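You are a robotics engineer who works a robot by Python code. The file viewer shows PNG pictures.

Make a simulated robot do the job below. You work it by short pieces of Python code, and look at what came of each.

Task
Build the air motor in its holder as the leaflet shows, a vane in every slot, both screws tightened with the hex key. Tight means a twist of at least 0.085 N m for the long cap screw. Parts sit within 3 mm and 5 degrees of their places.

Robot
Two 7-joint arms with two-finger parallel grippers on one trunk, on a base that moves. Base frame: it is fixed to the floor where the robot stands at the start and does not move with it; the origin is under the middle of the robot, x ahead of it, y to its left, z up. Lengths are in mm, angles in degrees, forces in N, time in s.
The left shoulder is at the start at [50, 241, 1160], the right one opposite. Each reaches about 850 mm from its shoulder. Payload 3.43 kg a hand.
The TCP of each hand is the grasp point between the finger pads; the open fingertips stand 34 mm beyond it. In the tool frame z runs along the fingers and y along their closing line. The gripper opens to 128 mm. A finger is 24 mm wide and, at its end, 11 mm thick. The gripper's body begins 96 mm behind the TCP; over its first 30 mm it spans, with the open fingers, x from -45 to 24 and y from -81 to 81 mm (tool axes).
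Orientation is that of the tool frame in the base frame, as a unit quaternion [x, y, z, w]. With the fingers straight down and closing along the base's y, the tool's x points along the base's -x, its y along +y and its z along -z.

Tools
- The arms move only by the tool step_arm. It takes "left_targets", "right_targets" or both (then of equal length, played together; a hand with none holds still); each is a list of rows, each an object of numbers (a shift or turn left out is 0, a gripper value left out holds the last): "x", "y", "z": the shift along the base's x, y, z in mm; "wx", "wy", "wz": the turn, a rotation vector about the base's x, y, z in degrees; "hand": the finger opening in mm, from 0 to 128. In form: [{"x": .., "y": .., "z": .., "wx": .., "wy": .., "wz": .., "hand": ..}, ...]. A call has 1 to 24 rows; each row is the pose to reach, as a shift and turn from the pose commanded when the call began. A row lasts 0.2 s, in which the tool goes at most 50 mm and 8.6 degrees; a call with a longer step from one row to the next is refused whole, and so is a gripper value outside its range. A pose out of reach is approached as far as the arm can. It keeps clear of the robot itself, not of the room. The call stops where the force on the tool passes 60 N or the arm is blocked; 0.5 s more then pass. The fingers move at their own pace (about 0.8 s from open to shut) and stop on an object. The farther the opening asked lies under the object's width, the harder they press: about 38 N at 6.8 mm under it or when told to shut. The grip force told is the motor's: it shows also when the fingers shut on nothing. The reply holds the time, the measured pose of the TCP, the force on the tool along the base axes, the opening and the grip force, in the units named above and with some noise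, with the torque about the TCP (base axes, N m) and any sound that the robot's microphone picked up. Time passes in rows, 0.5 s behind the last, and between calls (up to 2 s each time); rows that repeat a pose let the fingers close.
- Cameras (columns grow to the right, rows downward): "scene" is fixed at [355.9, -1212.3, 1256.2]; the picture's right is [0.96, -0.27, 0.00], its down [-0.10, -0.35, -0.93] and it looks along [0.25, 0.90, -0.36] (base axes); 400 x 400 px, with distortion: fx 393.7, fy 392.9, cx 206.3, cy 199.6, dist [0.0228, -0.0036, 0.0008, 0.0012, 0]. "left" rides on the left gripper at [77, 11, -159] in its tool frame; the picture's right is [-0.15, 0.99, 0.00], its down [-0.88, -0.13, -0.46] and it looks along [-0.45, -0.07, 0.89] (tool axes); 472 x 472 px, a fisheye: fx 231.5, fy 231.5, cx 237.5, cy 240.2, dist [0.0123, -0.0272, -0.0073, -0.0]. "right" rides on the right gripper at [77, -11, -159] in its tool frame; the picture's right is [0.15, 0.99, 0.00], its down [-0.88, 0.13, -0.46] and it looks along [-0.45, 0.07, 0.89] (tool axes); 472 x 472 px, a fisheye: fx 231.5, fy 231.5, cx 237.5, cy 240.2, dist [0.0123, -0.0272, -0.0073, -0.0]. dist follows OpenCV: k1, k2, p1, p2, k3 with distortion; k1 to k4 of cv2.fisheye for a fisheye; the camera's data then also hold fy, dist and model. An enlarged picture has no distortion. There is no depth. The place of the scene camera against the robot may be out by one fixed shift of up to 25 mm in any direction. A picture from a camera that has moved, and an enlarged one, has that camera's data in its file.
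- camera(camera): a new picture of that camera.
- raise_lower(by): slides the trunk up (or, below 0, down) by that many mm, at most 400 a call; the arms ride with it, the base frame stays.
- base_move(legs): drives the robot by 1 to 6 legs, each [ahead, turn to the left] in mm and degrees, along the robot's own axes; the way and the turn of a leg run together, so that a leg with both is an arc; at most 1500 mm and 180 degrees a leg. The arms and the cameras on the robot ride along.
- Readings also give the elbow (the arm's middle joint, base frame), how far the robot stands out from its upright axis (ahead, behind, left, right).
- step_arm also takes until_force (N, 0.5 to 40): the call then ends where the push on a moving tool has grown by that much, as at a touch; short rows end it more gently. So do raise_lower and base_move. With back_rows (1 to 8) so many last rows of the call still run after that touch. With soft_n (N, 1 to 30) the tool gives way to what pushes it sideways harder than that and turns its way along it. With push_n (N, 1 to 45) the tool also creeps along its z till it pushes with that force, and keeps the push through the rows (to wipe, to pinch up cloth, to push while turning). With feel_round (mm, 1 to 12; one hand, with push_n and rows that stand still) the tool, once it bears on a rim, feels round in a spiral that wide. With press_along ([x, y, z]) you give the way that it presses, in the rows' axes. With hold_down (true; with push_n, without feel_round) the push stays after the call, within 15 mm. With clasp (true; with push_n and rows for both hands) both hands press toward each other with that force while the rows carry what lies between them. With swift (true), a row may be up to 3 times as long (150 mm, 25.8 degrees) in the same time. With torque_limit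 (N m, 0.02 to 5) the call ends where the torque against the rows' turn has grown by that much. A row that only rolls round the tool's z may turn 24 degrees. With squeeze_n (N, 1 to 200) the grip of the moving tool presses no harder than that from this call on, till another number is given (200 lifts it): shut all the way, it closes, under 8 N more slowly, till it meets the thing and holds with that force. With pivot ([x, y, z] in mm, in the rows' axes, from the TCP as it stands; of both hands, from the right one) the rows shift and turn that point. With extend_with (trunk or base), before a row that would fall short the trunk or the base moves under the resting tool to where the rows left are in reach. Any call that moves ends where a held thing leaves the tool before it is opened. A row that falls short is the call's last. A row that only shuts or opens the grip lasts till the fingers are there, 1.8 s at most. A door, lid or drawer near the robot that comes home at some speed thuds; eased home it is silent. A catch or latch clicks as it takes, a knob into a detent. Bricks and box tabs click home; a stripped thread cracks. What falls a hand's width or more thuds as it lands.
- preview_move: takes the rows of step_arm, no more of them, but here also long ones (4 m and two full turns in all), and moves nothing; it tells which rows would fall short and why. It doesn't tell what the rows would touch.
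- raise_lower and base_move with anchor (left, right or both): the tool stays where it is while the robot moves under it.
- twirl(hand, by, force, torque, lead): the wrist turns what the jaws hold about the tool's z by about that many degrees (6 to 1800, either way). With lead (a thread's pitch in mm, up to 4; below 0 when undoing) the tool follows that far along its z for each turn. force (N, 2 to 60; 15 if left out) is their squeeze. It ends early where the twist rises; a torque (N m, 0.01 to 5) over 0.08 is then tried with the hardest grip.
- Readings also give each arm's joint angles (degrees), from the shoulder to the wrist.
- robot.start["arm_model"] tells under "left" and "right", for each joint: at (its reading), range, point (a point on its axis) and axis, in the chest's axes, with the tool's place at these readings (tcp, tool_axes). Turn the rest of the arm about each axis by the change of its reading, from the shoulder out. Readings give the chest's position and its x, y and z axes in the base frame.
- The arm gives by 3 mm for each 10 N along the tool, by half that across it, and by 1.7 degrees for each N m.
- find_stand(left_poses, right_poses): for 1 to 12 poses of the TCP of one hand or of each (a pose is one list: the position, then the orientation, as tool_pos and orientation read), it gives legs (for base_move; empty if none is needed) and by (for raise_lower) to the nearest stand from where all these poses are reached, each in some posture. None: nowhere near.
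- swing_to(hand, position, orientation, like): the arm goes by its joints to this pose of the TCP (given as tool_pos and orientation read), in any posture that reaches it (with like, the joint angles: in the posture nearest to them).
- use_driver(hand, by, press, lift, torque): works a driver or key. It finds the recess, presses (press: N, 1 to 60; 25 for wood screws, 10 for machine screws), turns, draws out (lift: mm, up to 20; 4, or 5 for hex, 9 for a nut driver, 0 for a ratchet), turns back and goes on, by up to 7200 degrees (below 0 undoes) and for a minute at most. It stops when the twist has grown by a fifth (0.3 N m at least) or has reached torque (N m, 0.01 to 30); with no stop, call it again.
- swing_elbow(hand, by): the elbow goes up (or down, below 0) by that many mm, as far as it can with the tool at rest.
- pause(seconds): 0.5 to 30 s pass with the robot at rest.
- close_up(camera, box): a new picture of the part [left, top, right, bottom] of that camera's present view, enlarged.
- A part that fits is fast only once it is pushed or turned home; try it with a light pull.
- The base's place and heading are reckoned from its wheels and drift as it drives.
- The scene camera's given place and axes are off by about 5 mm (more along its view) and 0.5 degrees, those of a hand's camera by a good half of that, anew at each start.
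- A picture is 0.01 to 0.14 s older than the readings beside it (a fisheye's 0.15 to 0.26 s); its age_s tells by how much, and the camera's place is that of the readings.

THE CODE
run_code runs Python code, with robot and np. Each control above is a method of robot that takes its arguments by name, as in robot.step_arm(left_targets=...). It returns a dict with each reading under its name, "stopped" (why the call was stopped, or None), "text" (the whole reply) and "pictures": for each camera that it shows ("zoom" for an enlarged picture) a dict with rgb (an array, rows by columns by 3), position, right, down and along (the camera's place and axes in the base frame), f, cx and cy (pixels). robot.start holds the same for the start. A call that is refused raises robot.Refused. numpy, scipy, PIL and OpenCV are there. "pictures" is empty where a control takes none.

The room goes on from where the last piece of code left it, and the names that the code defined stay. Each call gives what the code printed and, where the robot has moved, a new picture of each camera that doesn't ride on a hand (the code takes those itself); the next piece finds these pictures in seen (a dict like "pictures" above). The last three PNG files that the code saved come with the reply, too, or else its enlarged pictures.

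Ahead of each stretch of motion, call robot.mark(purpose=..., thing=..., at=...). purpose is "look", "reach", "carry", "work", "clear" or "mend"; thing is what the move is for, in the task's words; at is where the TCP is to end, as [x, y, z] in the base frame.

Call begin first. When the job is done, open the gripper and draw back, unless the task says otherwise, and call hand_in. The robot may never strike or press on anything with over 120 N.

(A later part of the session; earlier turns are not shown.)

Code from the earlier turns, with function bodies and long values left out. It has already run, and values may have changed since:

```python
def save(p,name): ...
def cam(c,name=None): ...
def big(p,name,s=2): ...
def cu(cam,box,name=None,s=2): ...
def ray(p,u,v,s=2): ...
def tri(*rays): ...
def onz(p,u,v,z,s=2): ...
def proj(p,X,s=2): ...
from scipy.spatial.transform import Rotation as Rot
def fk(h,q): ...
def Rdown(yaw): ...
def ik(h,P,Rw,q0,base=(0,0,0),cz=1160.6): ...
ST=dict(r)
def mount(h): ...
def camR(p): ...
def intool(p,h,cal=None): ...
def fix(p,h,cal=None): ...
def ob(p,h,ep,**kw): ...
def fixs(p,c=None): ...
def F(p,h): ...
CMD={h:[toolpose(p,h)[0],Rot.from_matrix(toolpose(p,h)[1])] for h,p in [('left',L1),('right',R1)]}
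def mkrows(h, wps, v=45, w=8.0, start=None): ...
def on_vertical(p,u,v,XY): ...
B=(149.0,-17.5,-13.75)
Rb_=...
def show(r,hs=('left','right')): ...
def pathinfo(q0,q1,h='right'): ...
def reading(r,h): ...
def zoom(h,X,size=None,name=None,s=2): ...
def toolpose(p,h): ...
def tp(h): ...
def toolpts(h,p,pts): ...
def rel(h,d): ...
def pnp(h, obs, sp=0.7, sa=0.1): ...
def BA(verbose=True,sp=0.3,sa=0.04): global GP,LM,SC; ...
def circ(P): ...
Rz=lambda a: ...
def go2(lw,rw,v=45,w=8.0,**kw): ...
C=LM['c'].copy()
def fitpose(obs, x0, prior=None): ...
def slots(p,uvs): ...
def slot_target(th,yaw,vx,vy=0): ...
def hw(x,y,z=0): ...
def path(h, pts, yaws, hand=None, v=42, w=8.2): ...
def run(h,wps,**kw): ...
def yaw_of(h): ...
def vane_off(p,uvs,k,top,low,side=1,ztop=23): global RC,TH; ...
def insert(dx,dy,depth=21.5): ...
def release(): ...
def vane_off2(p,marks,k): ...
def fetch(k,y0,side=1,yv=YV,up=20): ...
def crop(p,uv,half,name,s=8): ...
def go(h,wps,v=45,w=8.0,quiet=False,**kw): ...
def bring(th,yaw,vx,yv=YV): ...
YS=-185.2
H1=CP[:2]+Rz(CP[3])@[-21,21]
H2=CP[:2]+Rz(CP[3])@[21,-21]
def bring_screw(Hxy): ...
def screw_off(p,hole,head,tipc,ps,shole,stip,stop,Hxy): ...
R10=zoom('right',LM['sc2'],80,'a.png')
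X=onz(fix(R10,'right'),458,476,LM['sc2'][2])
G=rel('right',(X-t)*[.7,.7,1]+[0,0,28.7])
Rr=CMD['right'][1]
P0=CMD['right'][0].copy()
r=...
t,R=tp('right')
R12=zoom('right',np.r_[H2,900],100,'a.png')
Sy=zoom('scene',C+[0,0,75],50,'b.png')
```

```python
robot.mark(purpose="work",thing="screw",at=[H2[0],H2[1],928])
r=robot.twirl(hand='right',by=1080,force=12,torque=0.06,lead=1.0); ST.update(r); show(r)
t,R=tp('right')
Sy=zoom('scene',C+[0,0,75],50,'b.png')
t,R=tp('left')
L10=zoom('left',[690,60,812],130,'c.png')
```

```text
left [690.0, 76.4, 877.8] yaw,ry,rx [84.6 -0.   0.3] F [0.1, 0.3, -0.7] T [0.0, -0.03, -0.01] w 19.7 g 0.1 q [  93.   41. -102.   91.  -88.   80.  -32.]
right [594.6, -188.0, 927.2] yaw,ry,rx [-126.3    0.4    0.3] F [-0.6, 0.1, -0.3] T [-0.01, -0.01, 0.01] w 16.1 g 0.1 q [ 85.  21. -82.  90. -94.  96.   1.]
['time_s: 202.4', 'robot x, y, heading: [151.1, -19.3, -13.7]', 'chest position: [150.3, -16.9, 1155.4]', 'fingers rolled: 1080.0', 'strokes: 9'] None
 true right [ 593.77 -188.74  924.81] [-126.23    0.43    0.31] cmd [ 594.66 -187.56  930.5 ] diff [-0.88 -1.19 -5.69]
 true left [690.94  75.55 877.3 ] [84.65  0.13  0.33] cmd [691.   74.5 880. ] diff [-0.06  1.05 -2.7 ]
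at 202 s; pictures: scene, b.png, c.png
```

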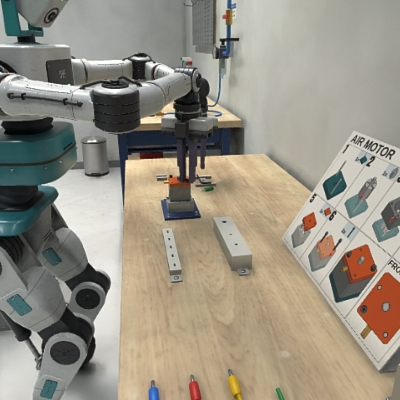

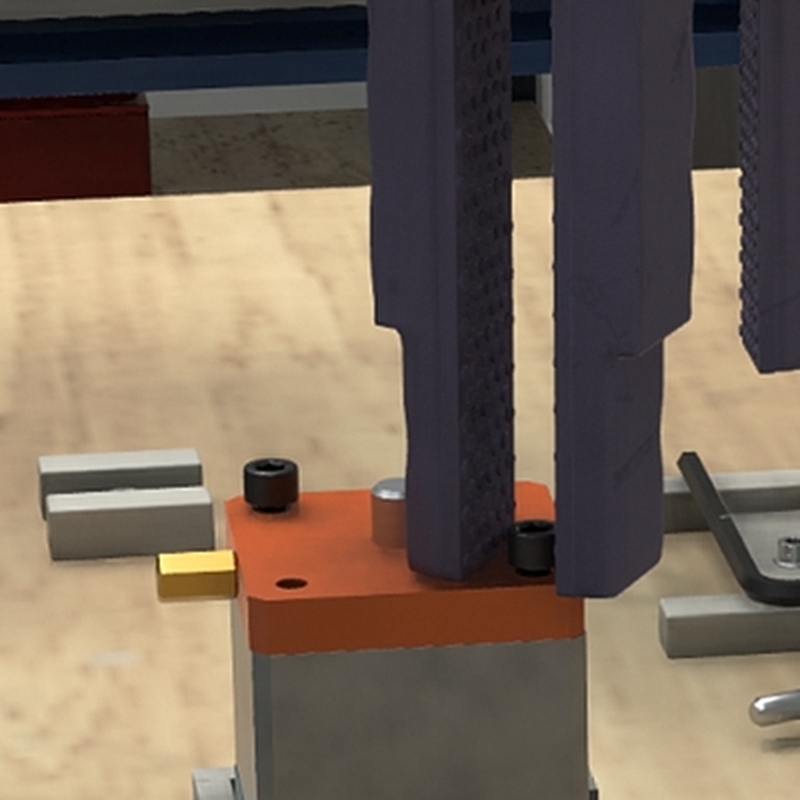

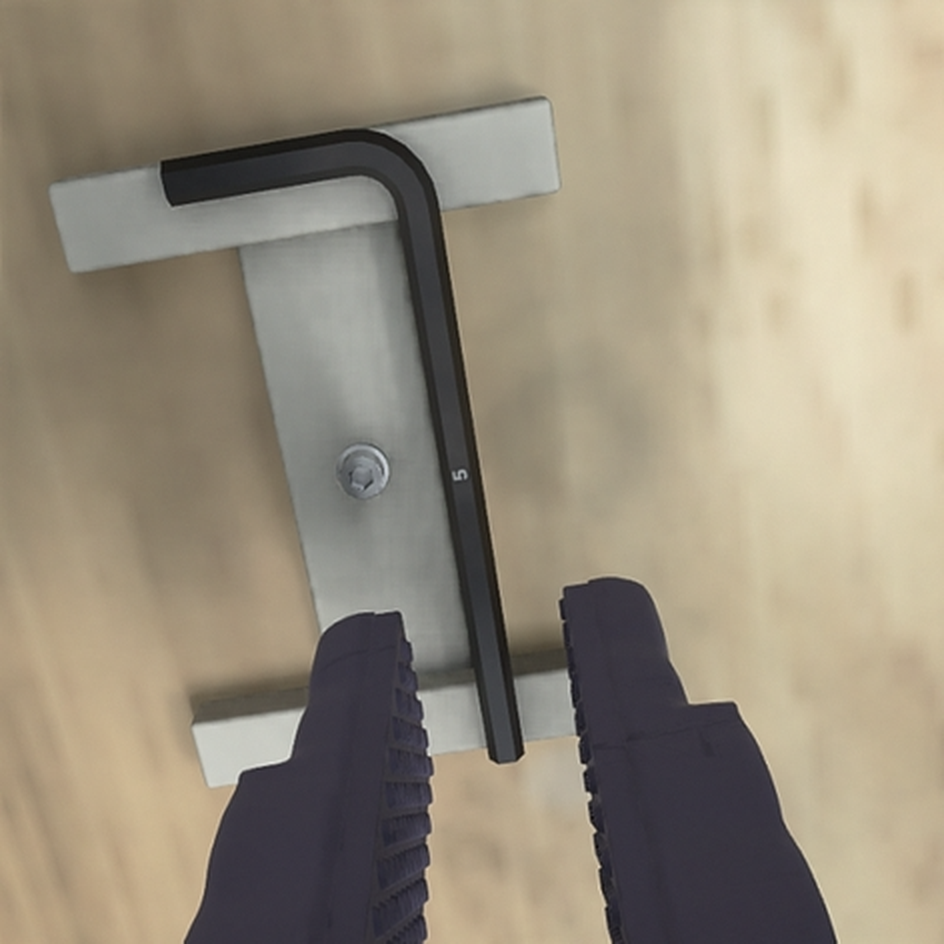

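```python
pt=intool(L10,'left'); zk=t[2]-812.7
K={n:onz(pt,*uv,zk+dz) for n,uv,dz in [('tip',(506,758),0),('m',(420,215),0),('short',(168,183),0),('top',(340,129),0),('rail',(450,686),2.6),('bolt',(362,478),4)]}
print(K)
KG=rel('left',CMD['left'][1].apply([(K['rail'][0]+K['bolt'][0]-4)/2,(K['tip'][1]*.7+K['m'][1]*.3),zk-28])); print(KG)
ax=np.r_[Rz(-5.2)@[1,0],0]
def RL(a): return Rot.from_rotvec(-np.radians(a)*ax)*Rdown(84.8)
KH=np.array([600.,-60,960]); LH=KH-RL(90).apply([0,0,28])
def keypath():
    w=[(KG+[0,0,8],RL(0),None),(KG+[0,0,25],RL(0),None)]
    for i in range(1,13):
        s=i/12; e=1-(1-s)**1.6
        w.append((KG+[0,0,25]+(LH-KG-[0,0,25])*[s*s*(3-2*s),s*s*(3-2*s),e],RL(90*s),None))
    return w
rows,_=mkrows('left',[(KG,None,None)]+keypath()); print(robot.preview_move(left_targets=rows)['text'])
q=np.array(ST['left_joint angles'])
for p_,R_,_ in keypath()[1::2]:
    q,e=ik('left',p_,R_,q,B,1156); print(q,e,(Rb_.apply(fk('left',q)[2][3])+[B[0],B[1],1156]).round())
```

```text
{'tip': array([-25.89,  -1.31,  64.6 ]), 'm': array([56.93, -1.28, 64.6 ]), 'short': array([ 66.1 , -34.28,  64.6 ]), 'top': array([ 69.13, -10.03,  64.6 ]), 'rail': array([-13.2 ,  -8.43,  67.2 ]), 'bolt': array([ 21.49, -16.24,  68.6 ])}
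[692.1   72.25 843.4 ]
every row is in reach
[  92.   40. -102.   90.  -88.   79.  -32.] 0.0 [ 542.  324. 1161.]
[ 90.  49. -97.  94. -81.  72. -39.] 0.0 [ 520.  368. 1154.]
[ 86.  56. -92.  99. -72.  63. -45.] 0.0 [ 497.  399. 1142.]
[ 79.  61. -87. 103. -62.  53. -53.] 0.0 [ 477.  420. 1125.]
[ 69.  64. -81. 106. -49.  44. -66.] 0.0 [ 460.  433. 1104.]
[ 54.  63. -71. 106. -32.  40. -86.] 0.0 [ 446.  434. 1069.]
[  38.   58.  -60.  101.  -17.   44. -105.] 0.0 [ 430.  423. 1021.]
at 202 s; pictures: scene
```

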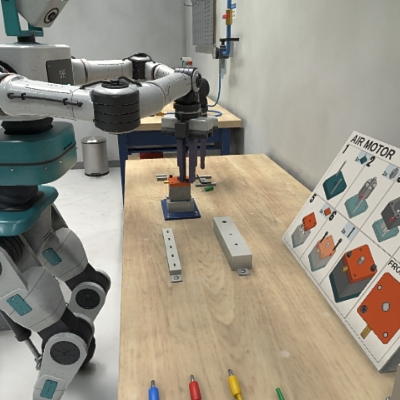

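```python
CMD['right']=[np.array([594.6,-187.8,927.3]),Rot.from_quat(ST['right_orientation'])]
P=CMD['right'][0].copy(); RP=np.array([600,-60,1074.])
robot.mark(purpose="reach",thing="hex key",at=KG.tolist())
rw=path('right',[P+[0,0,10],P+[0,3,30],P+(RP-P)*.6+[0,0,15],RP],[-126.3,-126.3,-128,-165,YS],24)
n=len(rw)
r=go2([(KG+[0,0,14],None,16,n-4),(KG,None,16,4),(KG,None,16),(KG,None,16)],rw,49.5,8.55)
t,R=tp('left')
L11=zoom('left',[690,60,812],150,'a.png')
Z=zoom('scene',LM['k5'],50,'b.png')
Sy=zoom('scene',C+[0,0,75],50,'c.png')
```

```text
left [692.5, 72.9, 841.0] yaw,ry,rx [84.6  0.1  0.3] F [0.0, 0.0, -0.7] T [-0.03, 0.0, -0.03] w 16.1 g 0.0 q [  89.   40. -104.   89.  -90.   76.  -32.]
right [598.0, -62.8, 1071.2] yaw,ry,rx [174.8   0.1   0.2] F [0.5, -0.6, -0.1] T [-0.05, -0.02, 0.02] w 24.1 g 0.0 q [105.  -1. -82.  71. -78. 102.  66.]
['time_s: 204.9', "left joints allow a turn about the tool's z of: [140.0, -200.0]", "right joints allow a turn about the tool's z of: [110.0, -230.0]", 'robot x, y, heading: [151.1, -19.3, -13.7]', 'chest position: [150.8, -17.7, 1157.4]'] None
 true left [692.84  72.8  840.94] [84.67  0.08  0.35] cmd [692.1   72.25 843.4 ] diff [ 0.74  0.56 -2.46]
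at 205 s; pictures: scene, a.png, b.png, c.png
```

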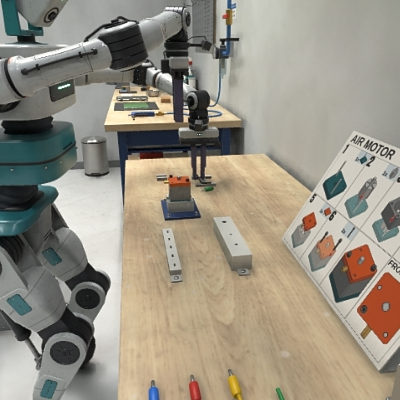

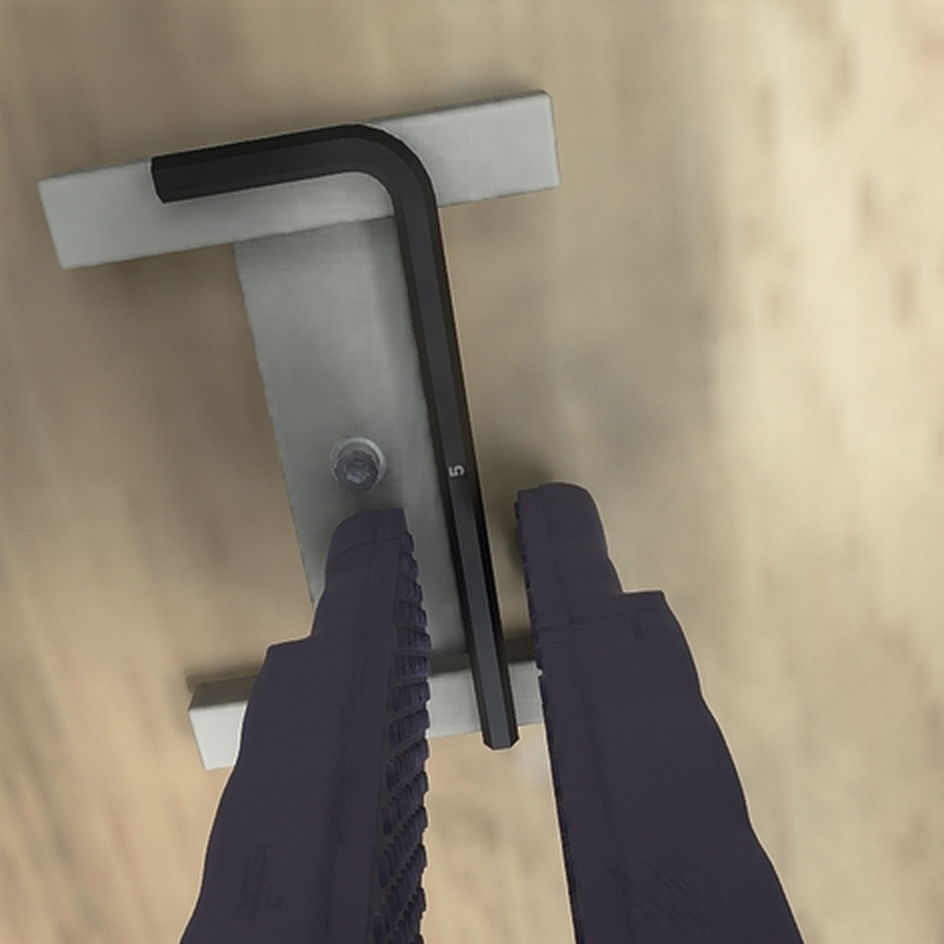

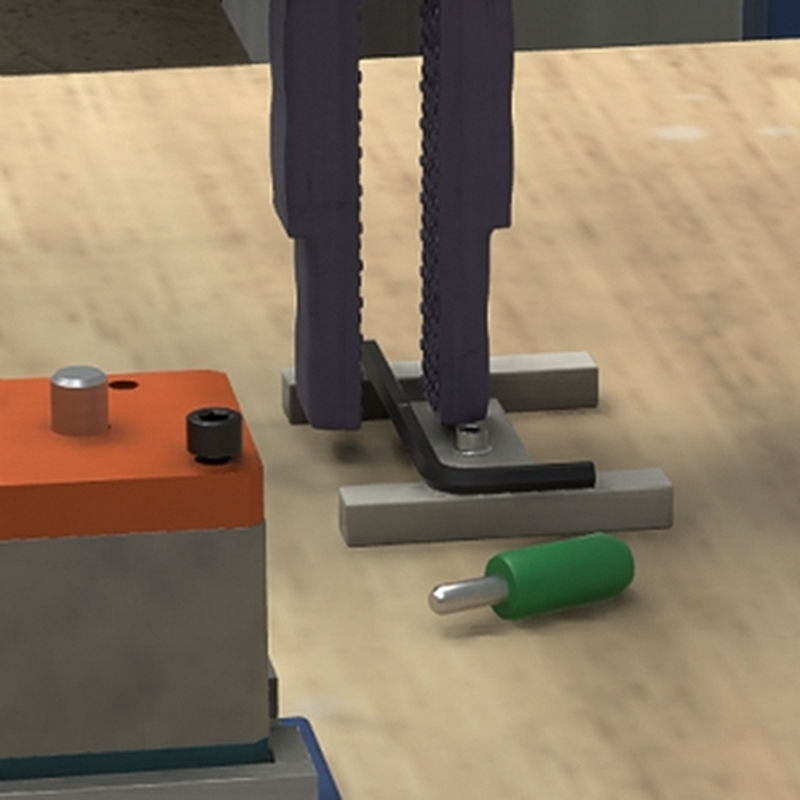

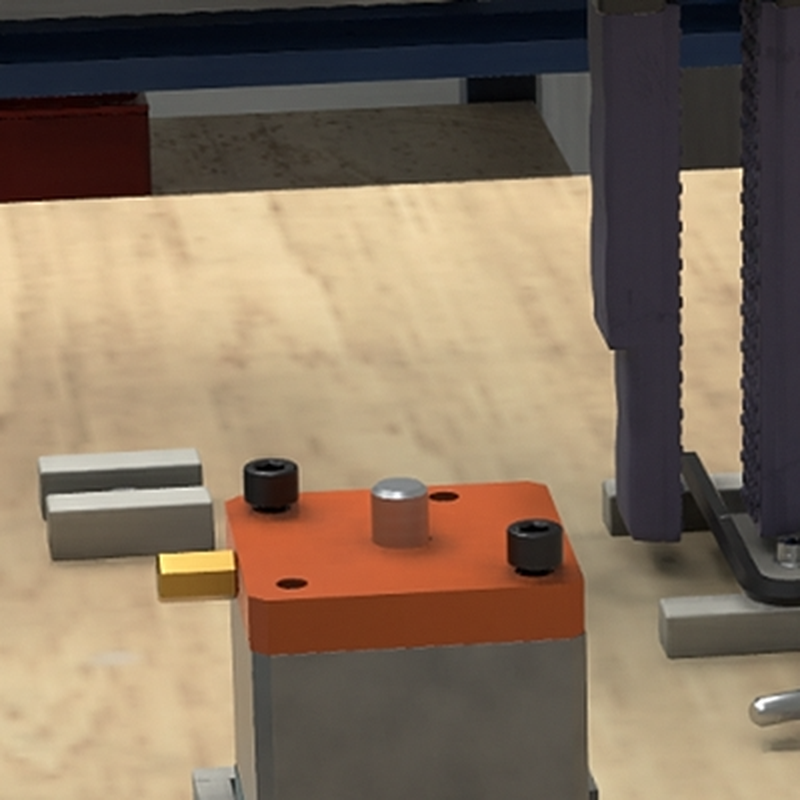

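```python
r=go('left',[(None,None,0)],squeeze_n=22)
L12=zoom('left',[690,60,812],150,'a.png')
Z=zoom('scene',LM['k5'],50,'b.png')
```

```text
left [692.4, 72.8, 841.1] yaw,ry,rx [84.6  0.1  0.3] F [-0.4, 0.3, 0.0] T [0.01, -0.01, -0.03] w 4.6 g 32.4 q [  89.   40. -103.   89.  -90.   76.  -32.]
['time_s: 206.1', "left joints allow a turn about the tool's z of: [140.0, -200.0]", 'robot x, y, heading: [151.1, -19.3, -13.7]', 'chest position: [150.8, -17.9, 1157.4]'] None
at 206 s; pictures: scene, a.png, b.png
```

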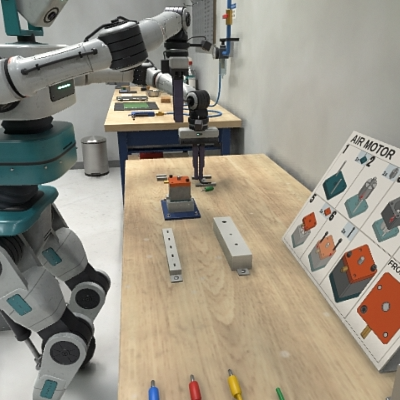

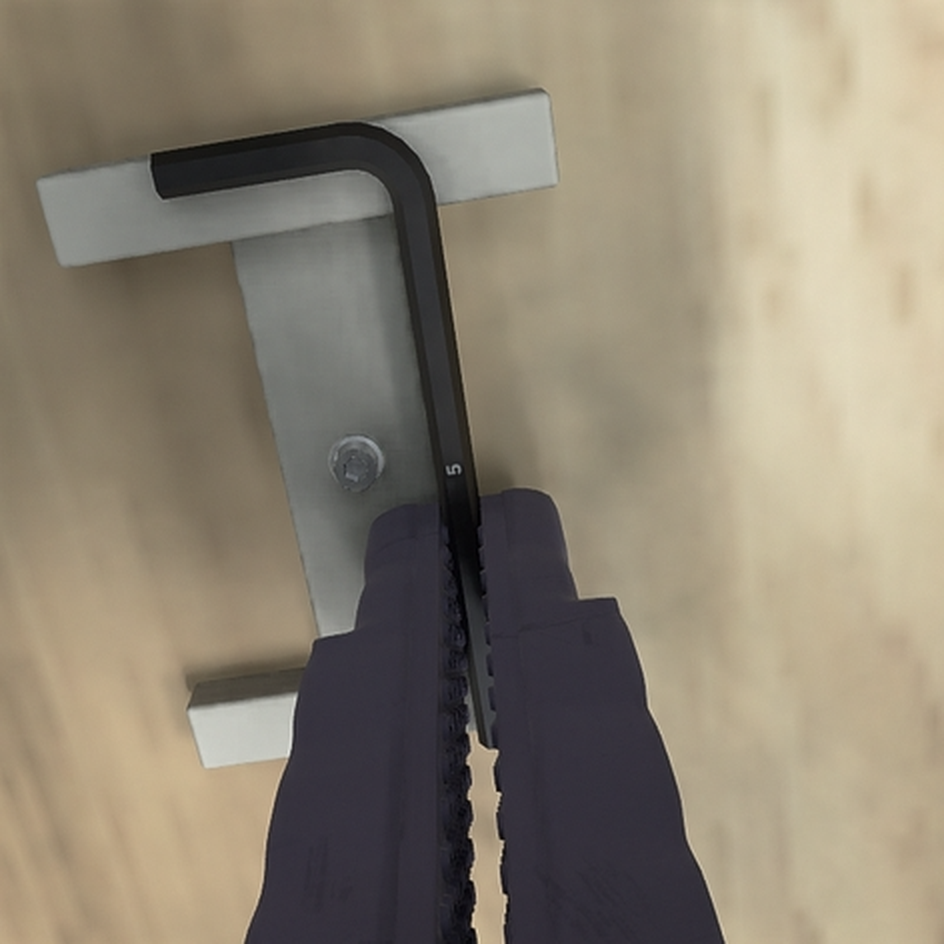

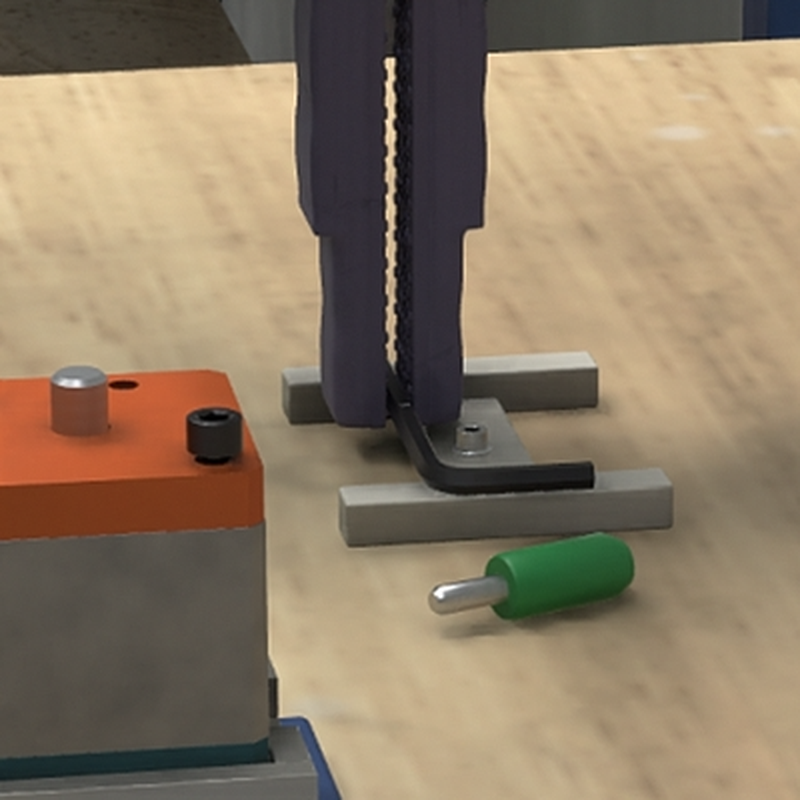

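```python
robot.mark(purpose="carry",thing="hex key",at=LH.tolist())
r=run('left',keypath()+[(None,None,None),(None,None,None)])
tl,Rl=tp('left'); t,R=tp('right')
L13=zoom('left',KH+[0,0,45],170,'a.png')
Z=zoom('scene',KH+[0,0,35],67,'b.png')
R13=zoom('right',KH+[10,0,60],100,'c.png')
```

```text
left [602.6, -31.6, 958.7] yaw,ry,rx [ 90.    5.4 -89.8] F [0.0, -0.6, -0.5] T [0.0, 0.0, 0.02] w 4.6 g 23.6 q [  40.   59.  -63.  101.  -15.   44. -107.]
['time_s: 209.4', "left joints allow a turn about the tool's z of: [100.0, -320.0]", 'robot x, y, heading: [151.1, -19.3, -13.7]', 'chest position: [149.5, -18.2, 1156.6]'] None
 true left [603.35 -31.95 958.18] [ 90.05   5.34 -89.78] cmd [602.54 -32.12 960.  ] diff [ 0.81  0.16 -1.82]
 true right [ 598.67  -62.75 1070.04] [174.75   0.12   0.36] cmd [ 600.  -60. 1074.] diff [-1.33 -2.75 -3.96]
at 209 s; pictures: scene, a.png, b.png, c.png
```

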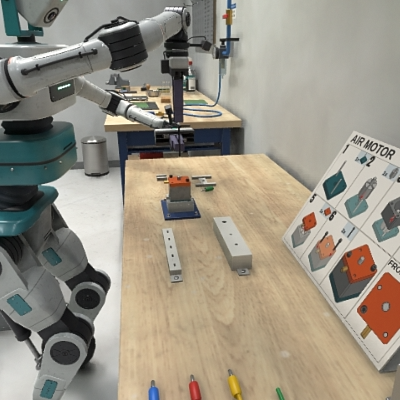

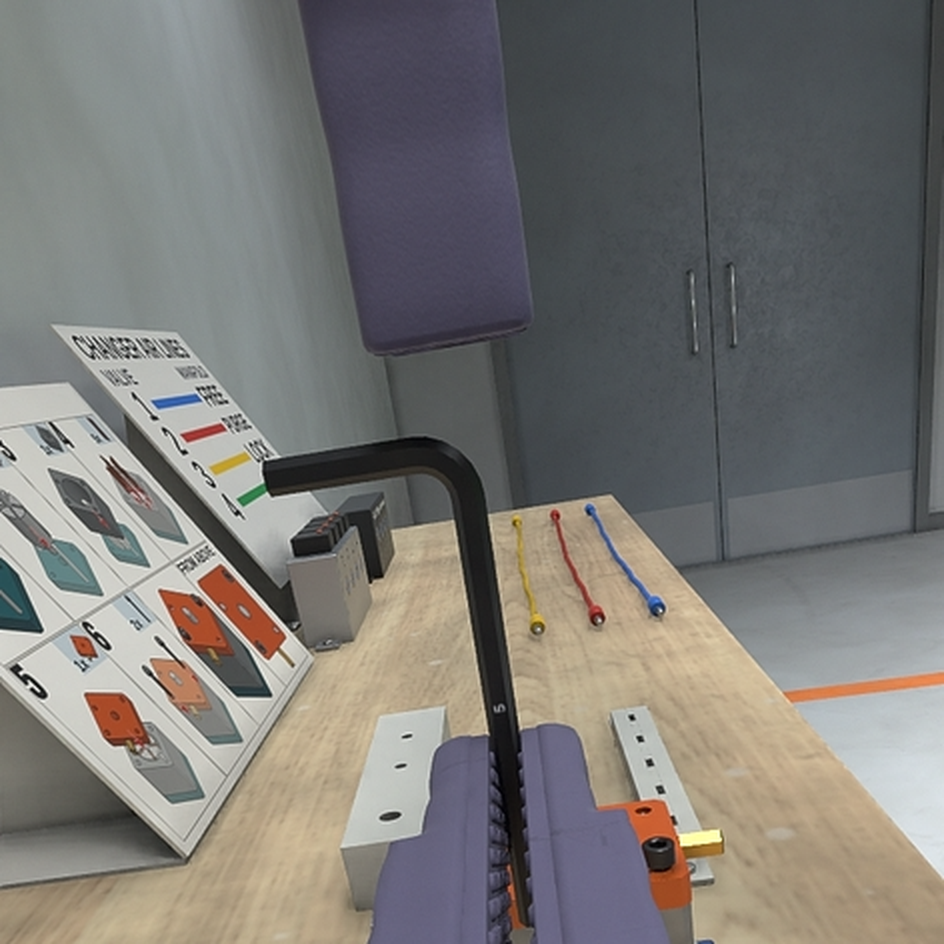

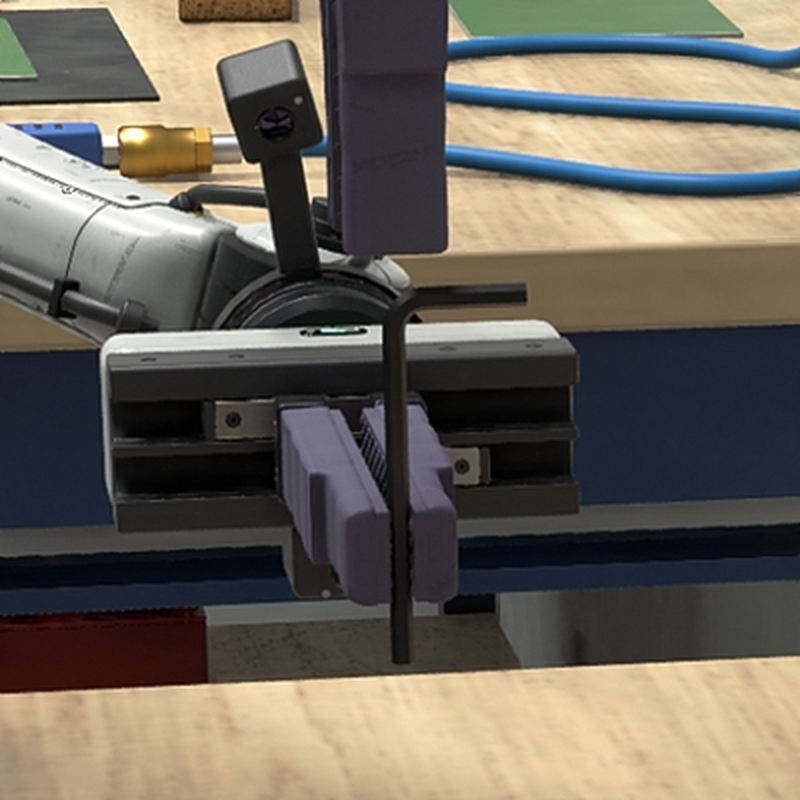

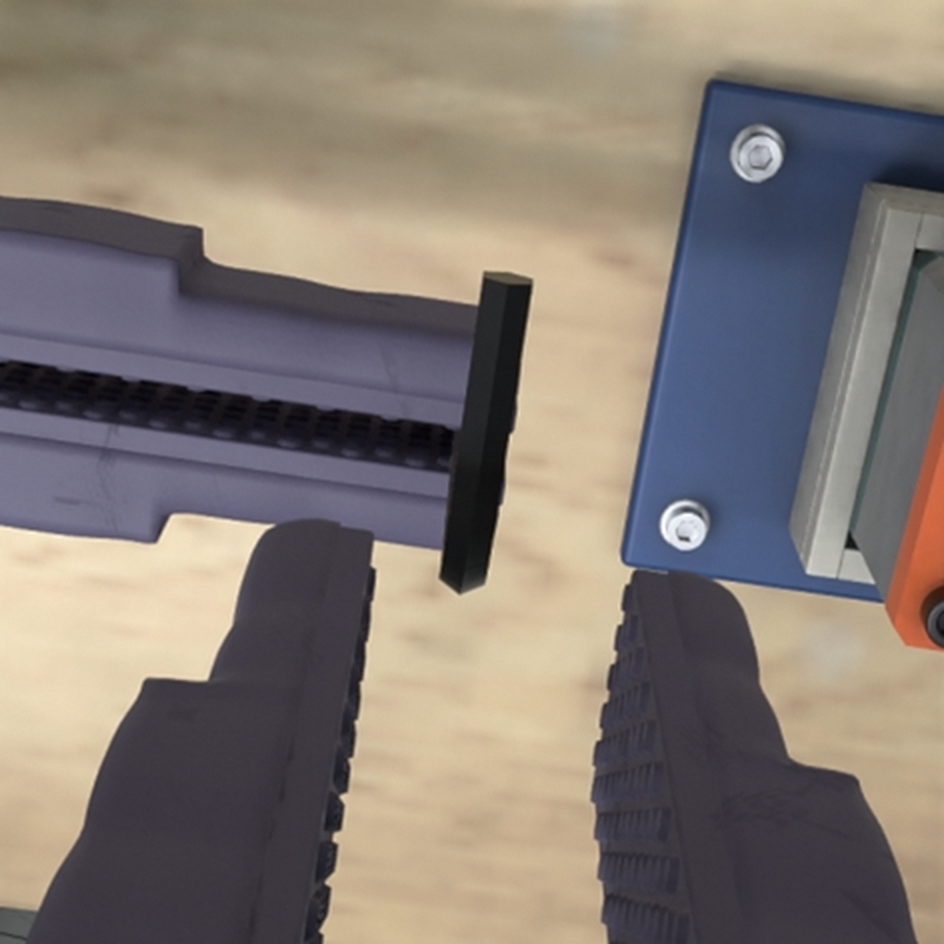

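```python
fl=fix(L13,'left'); fr=fix(R13,'right')
e1,res=tri(ray(fl,265,478),ray(fr,506,276)); print('short end',e1,res,'in right tool',R.T@(e1-t),'in left tool',Rl.T@(e1-tl))
ptl=intool(L13,'left'); 
for uv in [(265,478),(471,520),(505,730)]:
    X=onz(ptl,*uv,28.2); print(X,R.T@(tl+Rl@X-t))
ptr=intool(R13,'right'); print('right cam: end',onz(ptr,506,276,47.5),'bend',onz(ptr,463,585,48))
# right finger as the left camera sees it
for x in (-11.7,11.7): print(proj(fl,t+R@np.array([x,-20,25])))
print('seen edges near (357,283),(528,262)')
s_=fixs(Z); print('scene key',on_vertical(s_,393,330,KH),on_vertical(s_,402,660,KH),'finger',on_vertical(s_,394,240,KH+[-2,-22,0]))
o,d=ray(fl,120,490); Zl=zoom('left',o+d*800,60,'a.png')
```

```text
short end [ 633.8  -62.5 1022.5] [0.29 0.29] in right tool [35.09 -3.18 47.47] in left tool [ 64.46 -33.08  27.34]
[ 64.45 -32.95  28.2 ] [34.96 -2.32 47.48]
[52.48  0.34 28.2 ] [ 1.68 -2.34 59.49]
[14.13  0.48 28.2 ] [ 1.59 -2.26 97.84]
right cam: end [35.34 -3.26 47.5 ] bend [ 2.71 -3.02 48.  ]
[522.04 268.64]
[359.26 297.64]
seen edges near (357,283),(528,262)
scene key [ 599.93  -59.99 1013.87] [599.89 -59.98 929.71] finger [ 596.37  -81.66 1040.  ]
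at 209 s; pictures: a.png
```

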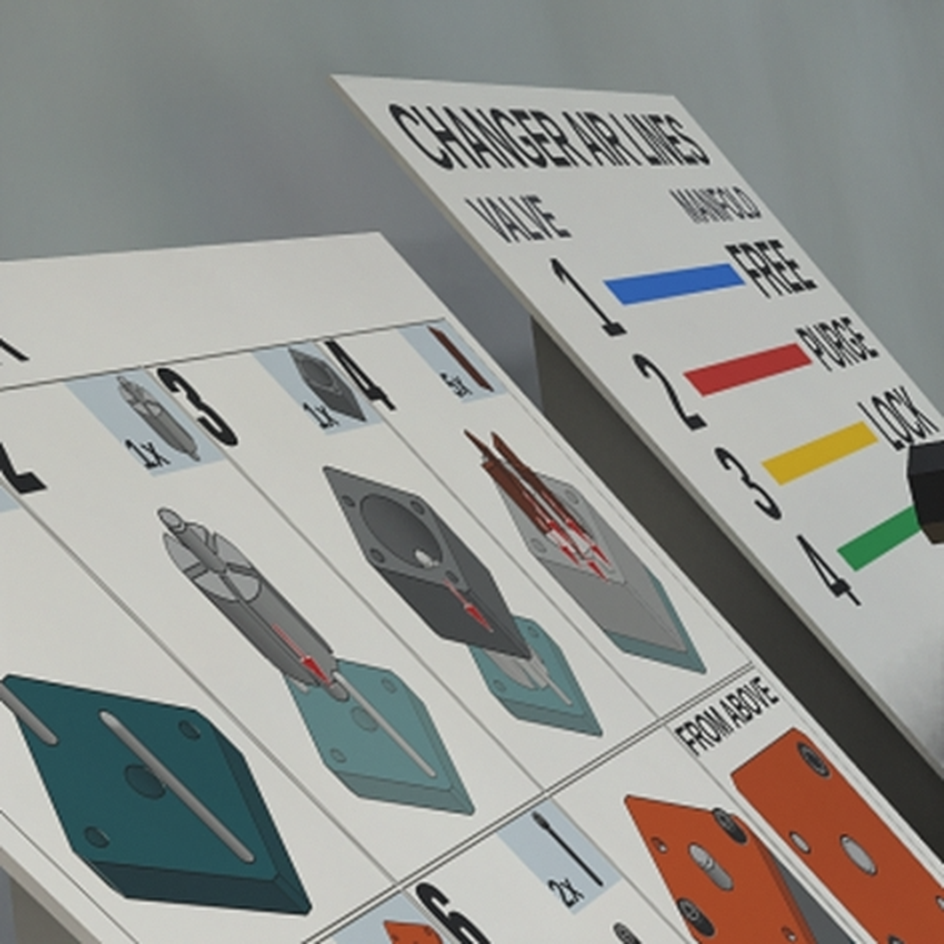

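```python
G=rel('right',CMD['right'][1].apply([1.7,-2.6,44.5]))
robot.mark(purpose="reach",thing="hex key",at=G.tolist())
r=go('right',[(G+[0,0,30],None,20),(G+[0,0,10],None,18),(G,None,16),(G,None,16),(G,None,16)])
tl,Rl=tp('left'); t,R=tp('right')
L13=zoom('left',KH+[0,0,45],120,'a.png')
R13=zoom('right',KH+[10,0,60],100,'c.png')
```

```text
right [600.0, -60.1, 1026.5] yaw,ry,rx [175.    0.2   0.1] F [0.3, -0.5, -1.1] T [-0.01, 0.0, 0.0] w 15.6 g 0.0 q [101.  -1. -85.  73. -80.  98.  67.]
['time_s: 210.5', "right joints allow a turn about the tool's z of: [110.0, -240.0]", 'robot x, y, heading: [151.1, -19.3, -13.7]', 'chest position: [149.6, -18.3, 1156.6]'] None
 true left [603.59 -31.91 958.  ] [ 90.05   5.4  -89.75] cmd [602.54 -32.12 960.  ] diff [ 1.05  0.21 -2.  ]
 true right [ 599.65  -59.76 1026.6 ] [174.83   0.23   0.25] cmd [ 601.93  -57.56 1029.5 ] diff [-2.28 -2.19 -2.9 ]
at 211 s; pictures: scene, a.png, c.png
```

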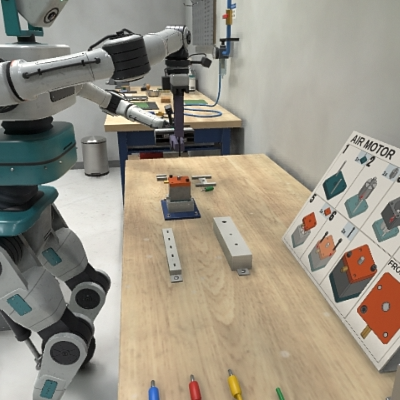

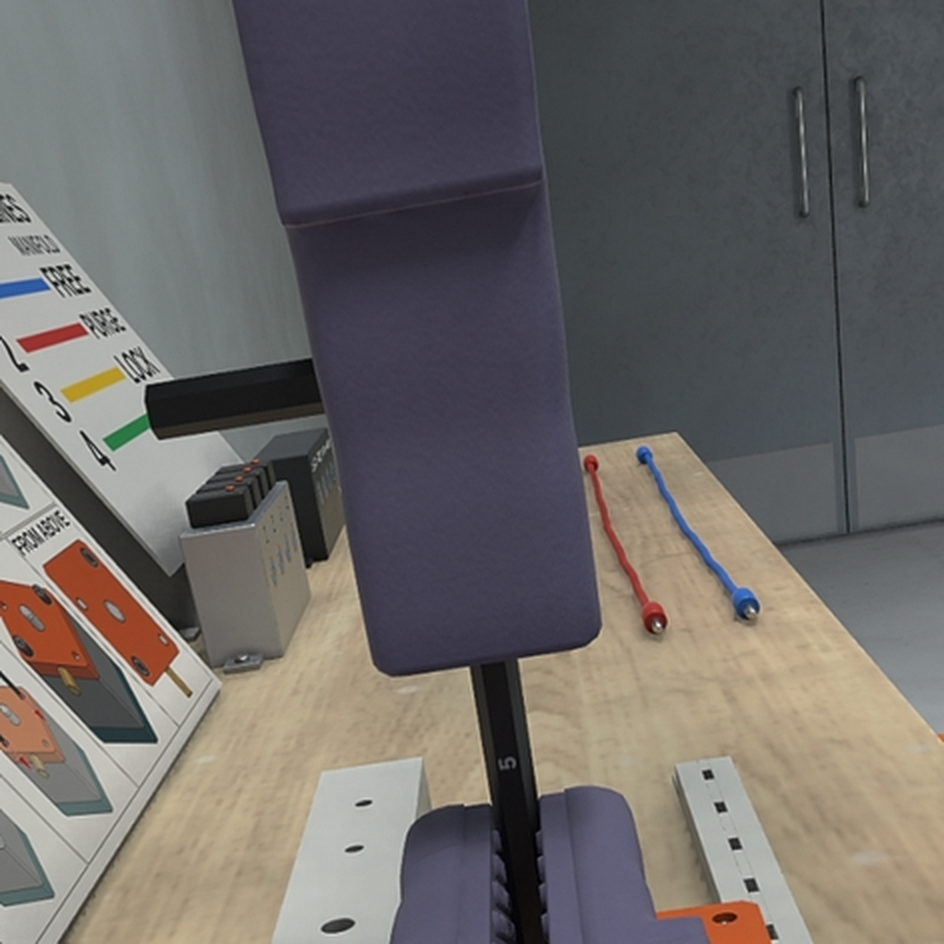

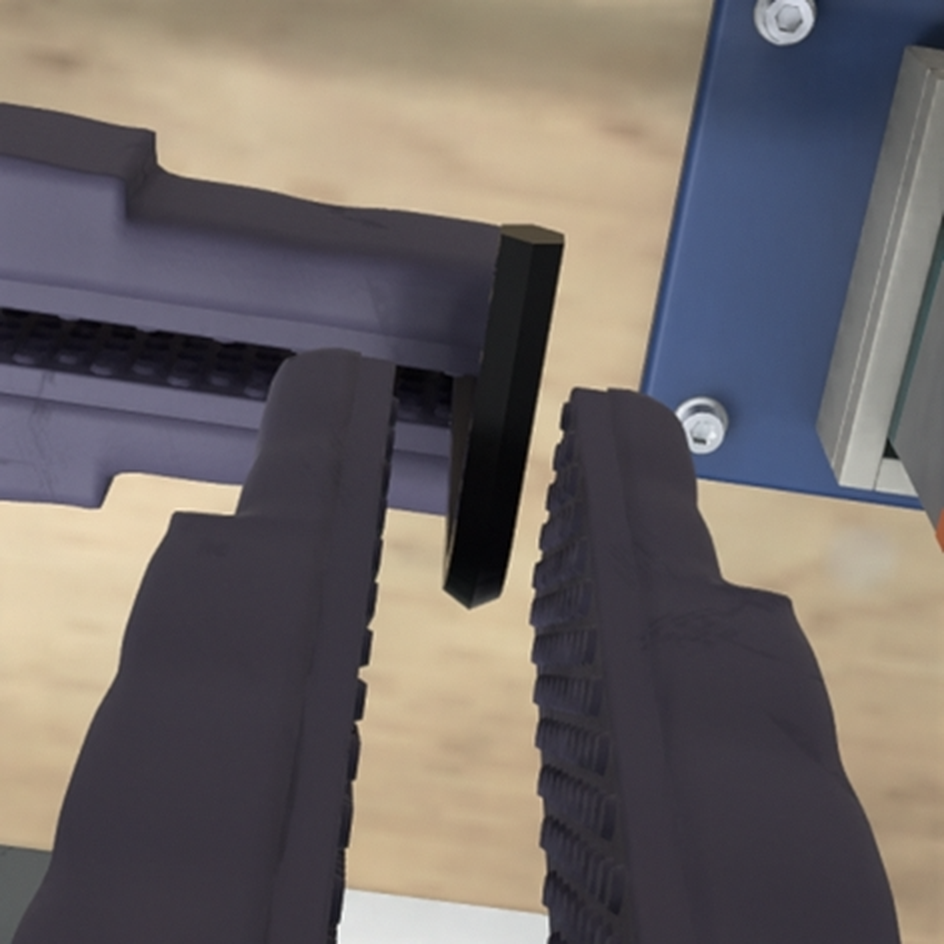

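```python
ptr=intool(R13,'right'); print('end',onz(ptr,532,232,4.5),'bend',onz(ptr,472,600,5))
r=go('right',[(None,None,0)],squeeze_n=200)
print(r['left_ft_force'])
HANDR=CMD['right'][0].copy()
if r['right_grip_width']>2.5:
    robot.mark(purpose="clear",thing="hex key",at=(LH-RL(90).apply([0,0,40])).tolist())
    r=go('left',[(None,None,24)])
    r=go('left',[(LH-RL(90).apply([0,0,25]),None,24),(LH-RL(90).apply([0,0,40]),None,24),(None,None,24)])
tl,Rl=tp('left'); t,R=tp('right')
L14=zoom('left',KH+[0,0,25],140,'a.png')
Z=zoom('scene',KH+[0,0,20],50,'b.png')
R14=zoom('right',KH+[10,0,40],100,'c.png')
```

```text
end [33.56  0.65  4.5 ] bend [0.95 0.6  5.  ]
right [600.0, -60.2, 1026.5] yaw,ry,rx [175.    0.2   0.1] F [0.0, -0.5, -0.3] T [-0.04, -0.02, 0.01] w 4.2 g 38.2 q [101.  -1. -85.  73. -80.  98.  67.]
['time_s: 211.5', "right joints allow a turn about the tool's z of: [110.0, -240.0]", 'robot x, y, heading: [151.1, -19.3, -13.7]', 'chest position: [149.6, -18.2, 1156.5]'] None
[-0.9, 1.9, 0.1]
left [602.7, -31.4, 958.5] yaw,ry,rx [ 90.    5.5 -89.7] F [0.2, 1.1, 0.6] T [-0.03, -0.02, -0.03] w 23.7 g 0.1 q [  40.   59.  -63.  101.  -15.   44. -107.]
['time_s: 212.3', "left joints allow a turn about the tool's z of: [100.0, -320.0]", 'robot x, y, heading: [151.1, -19.3, -13.7]', 'chest position: [149.6, -18.2, 1156.5]'] None
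left [606.9, 10.3, 958.2] yaw,ry,rx [ 90.    5.5 -89.7] F [0.2, -0.6, -0.3] T [0.02, 0.03, -0.03] w 23.7 g 0.1 q [  37.   64.  -60.  100.  -12.   50. -109.]
['time_s: 213.1', "left joints allow a turn about the tool's z of: [100.0, -320.0]", 'robot x, y, heading: [151.1, -19.3, -13.7]', 'chest position: [149.6, -18.2, 1156.5]'] None
 true left [605.95   8.68 958.09] [ 90.04   5.31 -89.61] cmd [606.16   7.72 960.  ] diff [-0.21  0.96 -1.91]
 true right [ 599.7   -59.69 1026.53] [174.82   0.25   0.27] cmd [ 601.93  -57.56 1029.5 ] diff [-2.23 -2.13 -2.97]
at 213 s; pictures: scene, a.png, b.png, c.png
```

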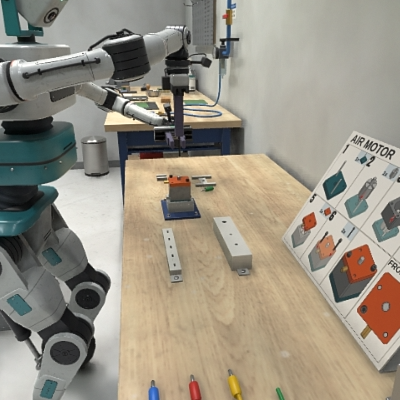

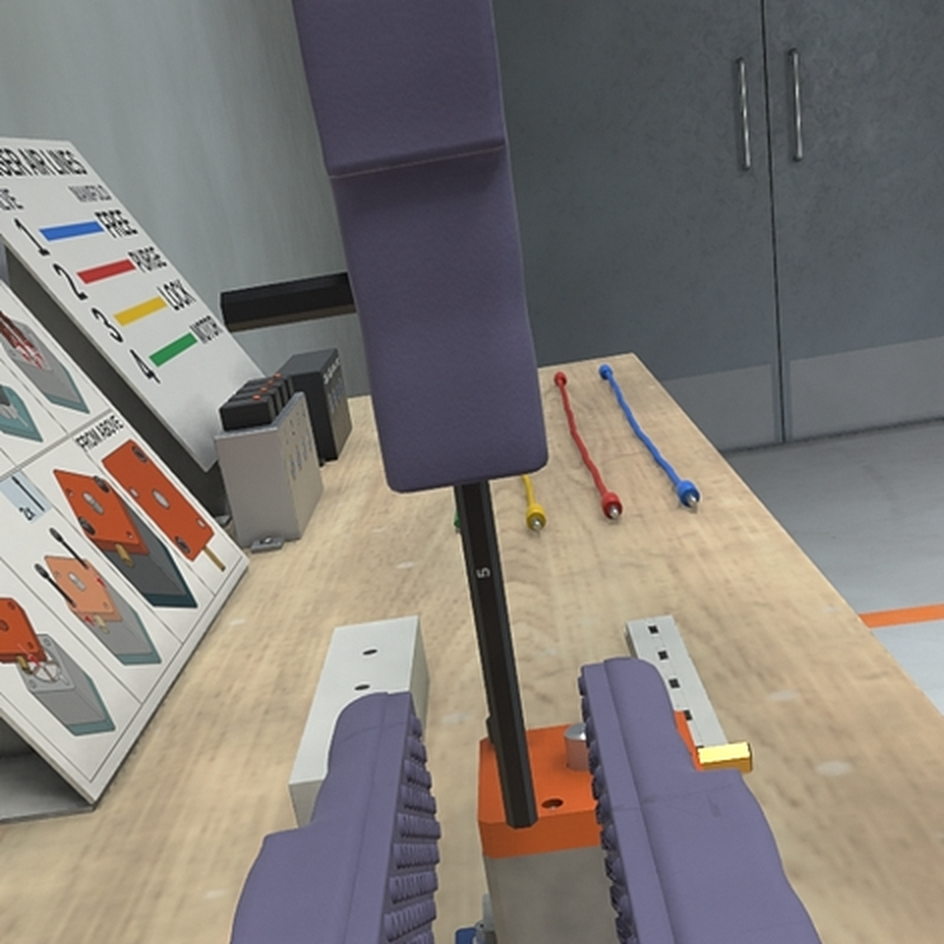

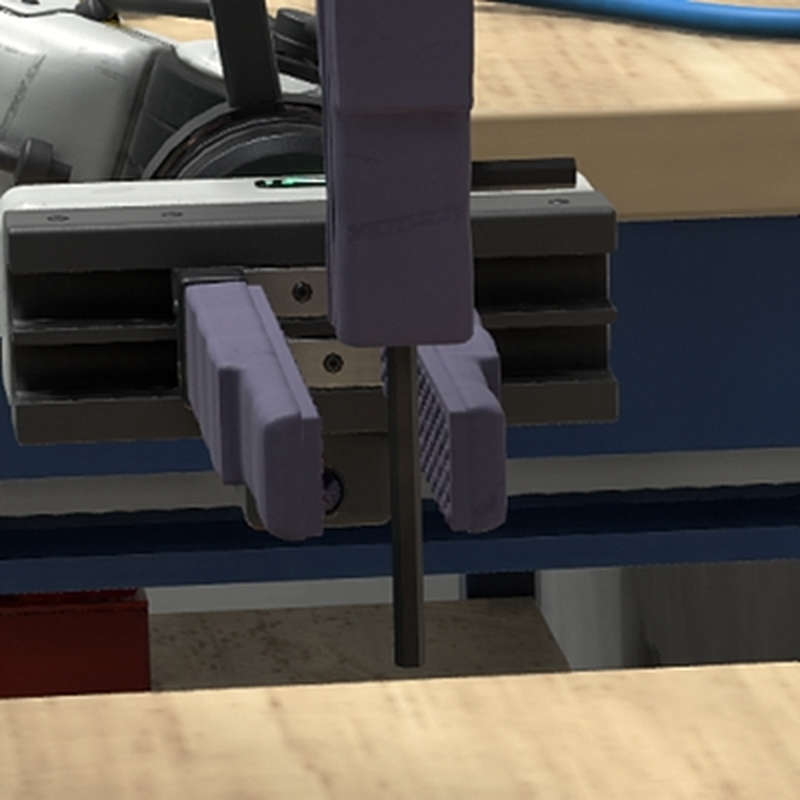

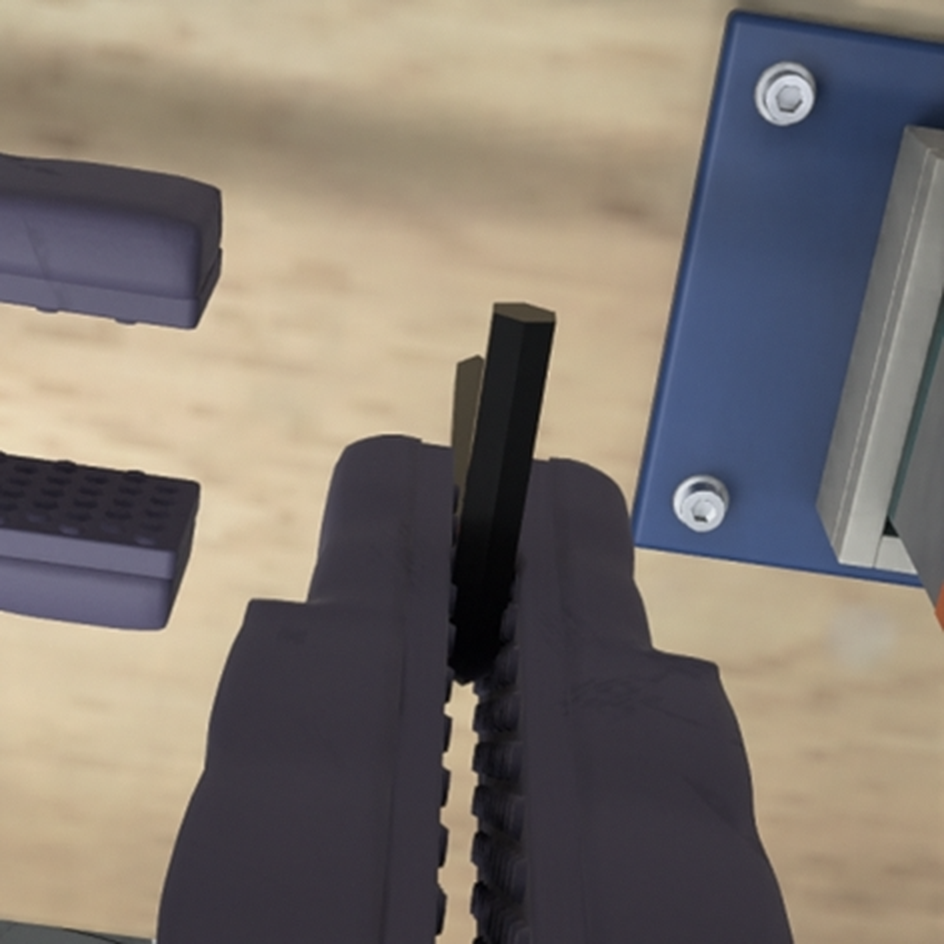

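```python
X,res=tri(ray(fix(L14,'left'),521,822),ray(fixs(Z),410,665)); print(X,res,R.T@(X-t))
print('tip corner in tool',onz(intool(R14,'right'),477,355,97))
P=CMD['right'][0].copy(); T=np.r_[H1+[1.3,1.0],1003.5]; YK=-140
robot.mark(purpose="carry",thing="hex key",at=T.tolist())
w=path('right',[P+(T-P)*[.5,.5,.2],T+(P-T)*[.02,.02,0]+[0,0,6],T],[YS,-165,YK,YK])
r=run('right',w+[(None,None,None),(None,None,None)])
t,R=tp('right')
R15=zoom('right',np.r_[H1,905],80,'a.png')
Sy=zoom('scene',C+[0,0,75],50,'b.png')
L15=zoom('left',np.r_[H1,905],80,'c.png')
```

```text
[600.1 -60.5 928.9] [0.42 0.42] [ 0.94  1.18 97.62]
tip corner in tool [ 3.64  0.31 97.  ]
right [556.3, -142.8, 1002.1] yaw,ry,rx [-140.     0.3    0. ] F [-0.2, 0.4, 0.1] T [0.01, 0.0, -0.03] w 4.1 g 38.1 q [ 97.  17. -83.  95. -83.  98.  25.]
['time_s: 215.0', "right joints allow a turn about the tool's z of: [150.0, -190.0]", 'robot x, y, heading: [151.1, -19.3, -13.7]', 'chest position: [149.5, -18.3, 1156.6]'] None
 true right [ 556.77 -144.43 1002.84] [-140.01    0.26    0.1 ] cmd [ 556.71 -141.93 1003.5 ] diff [ 0.06 -2.5  -0.66]
at 215 s; pictures: scene, a.png, b.png, c.png
```

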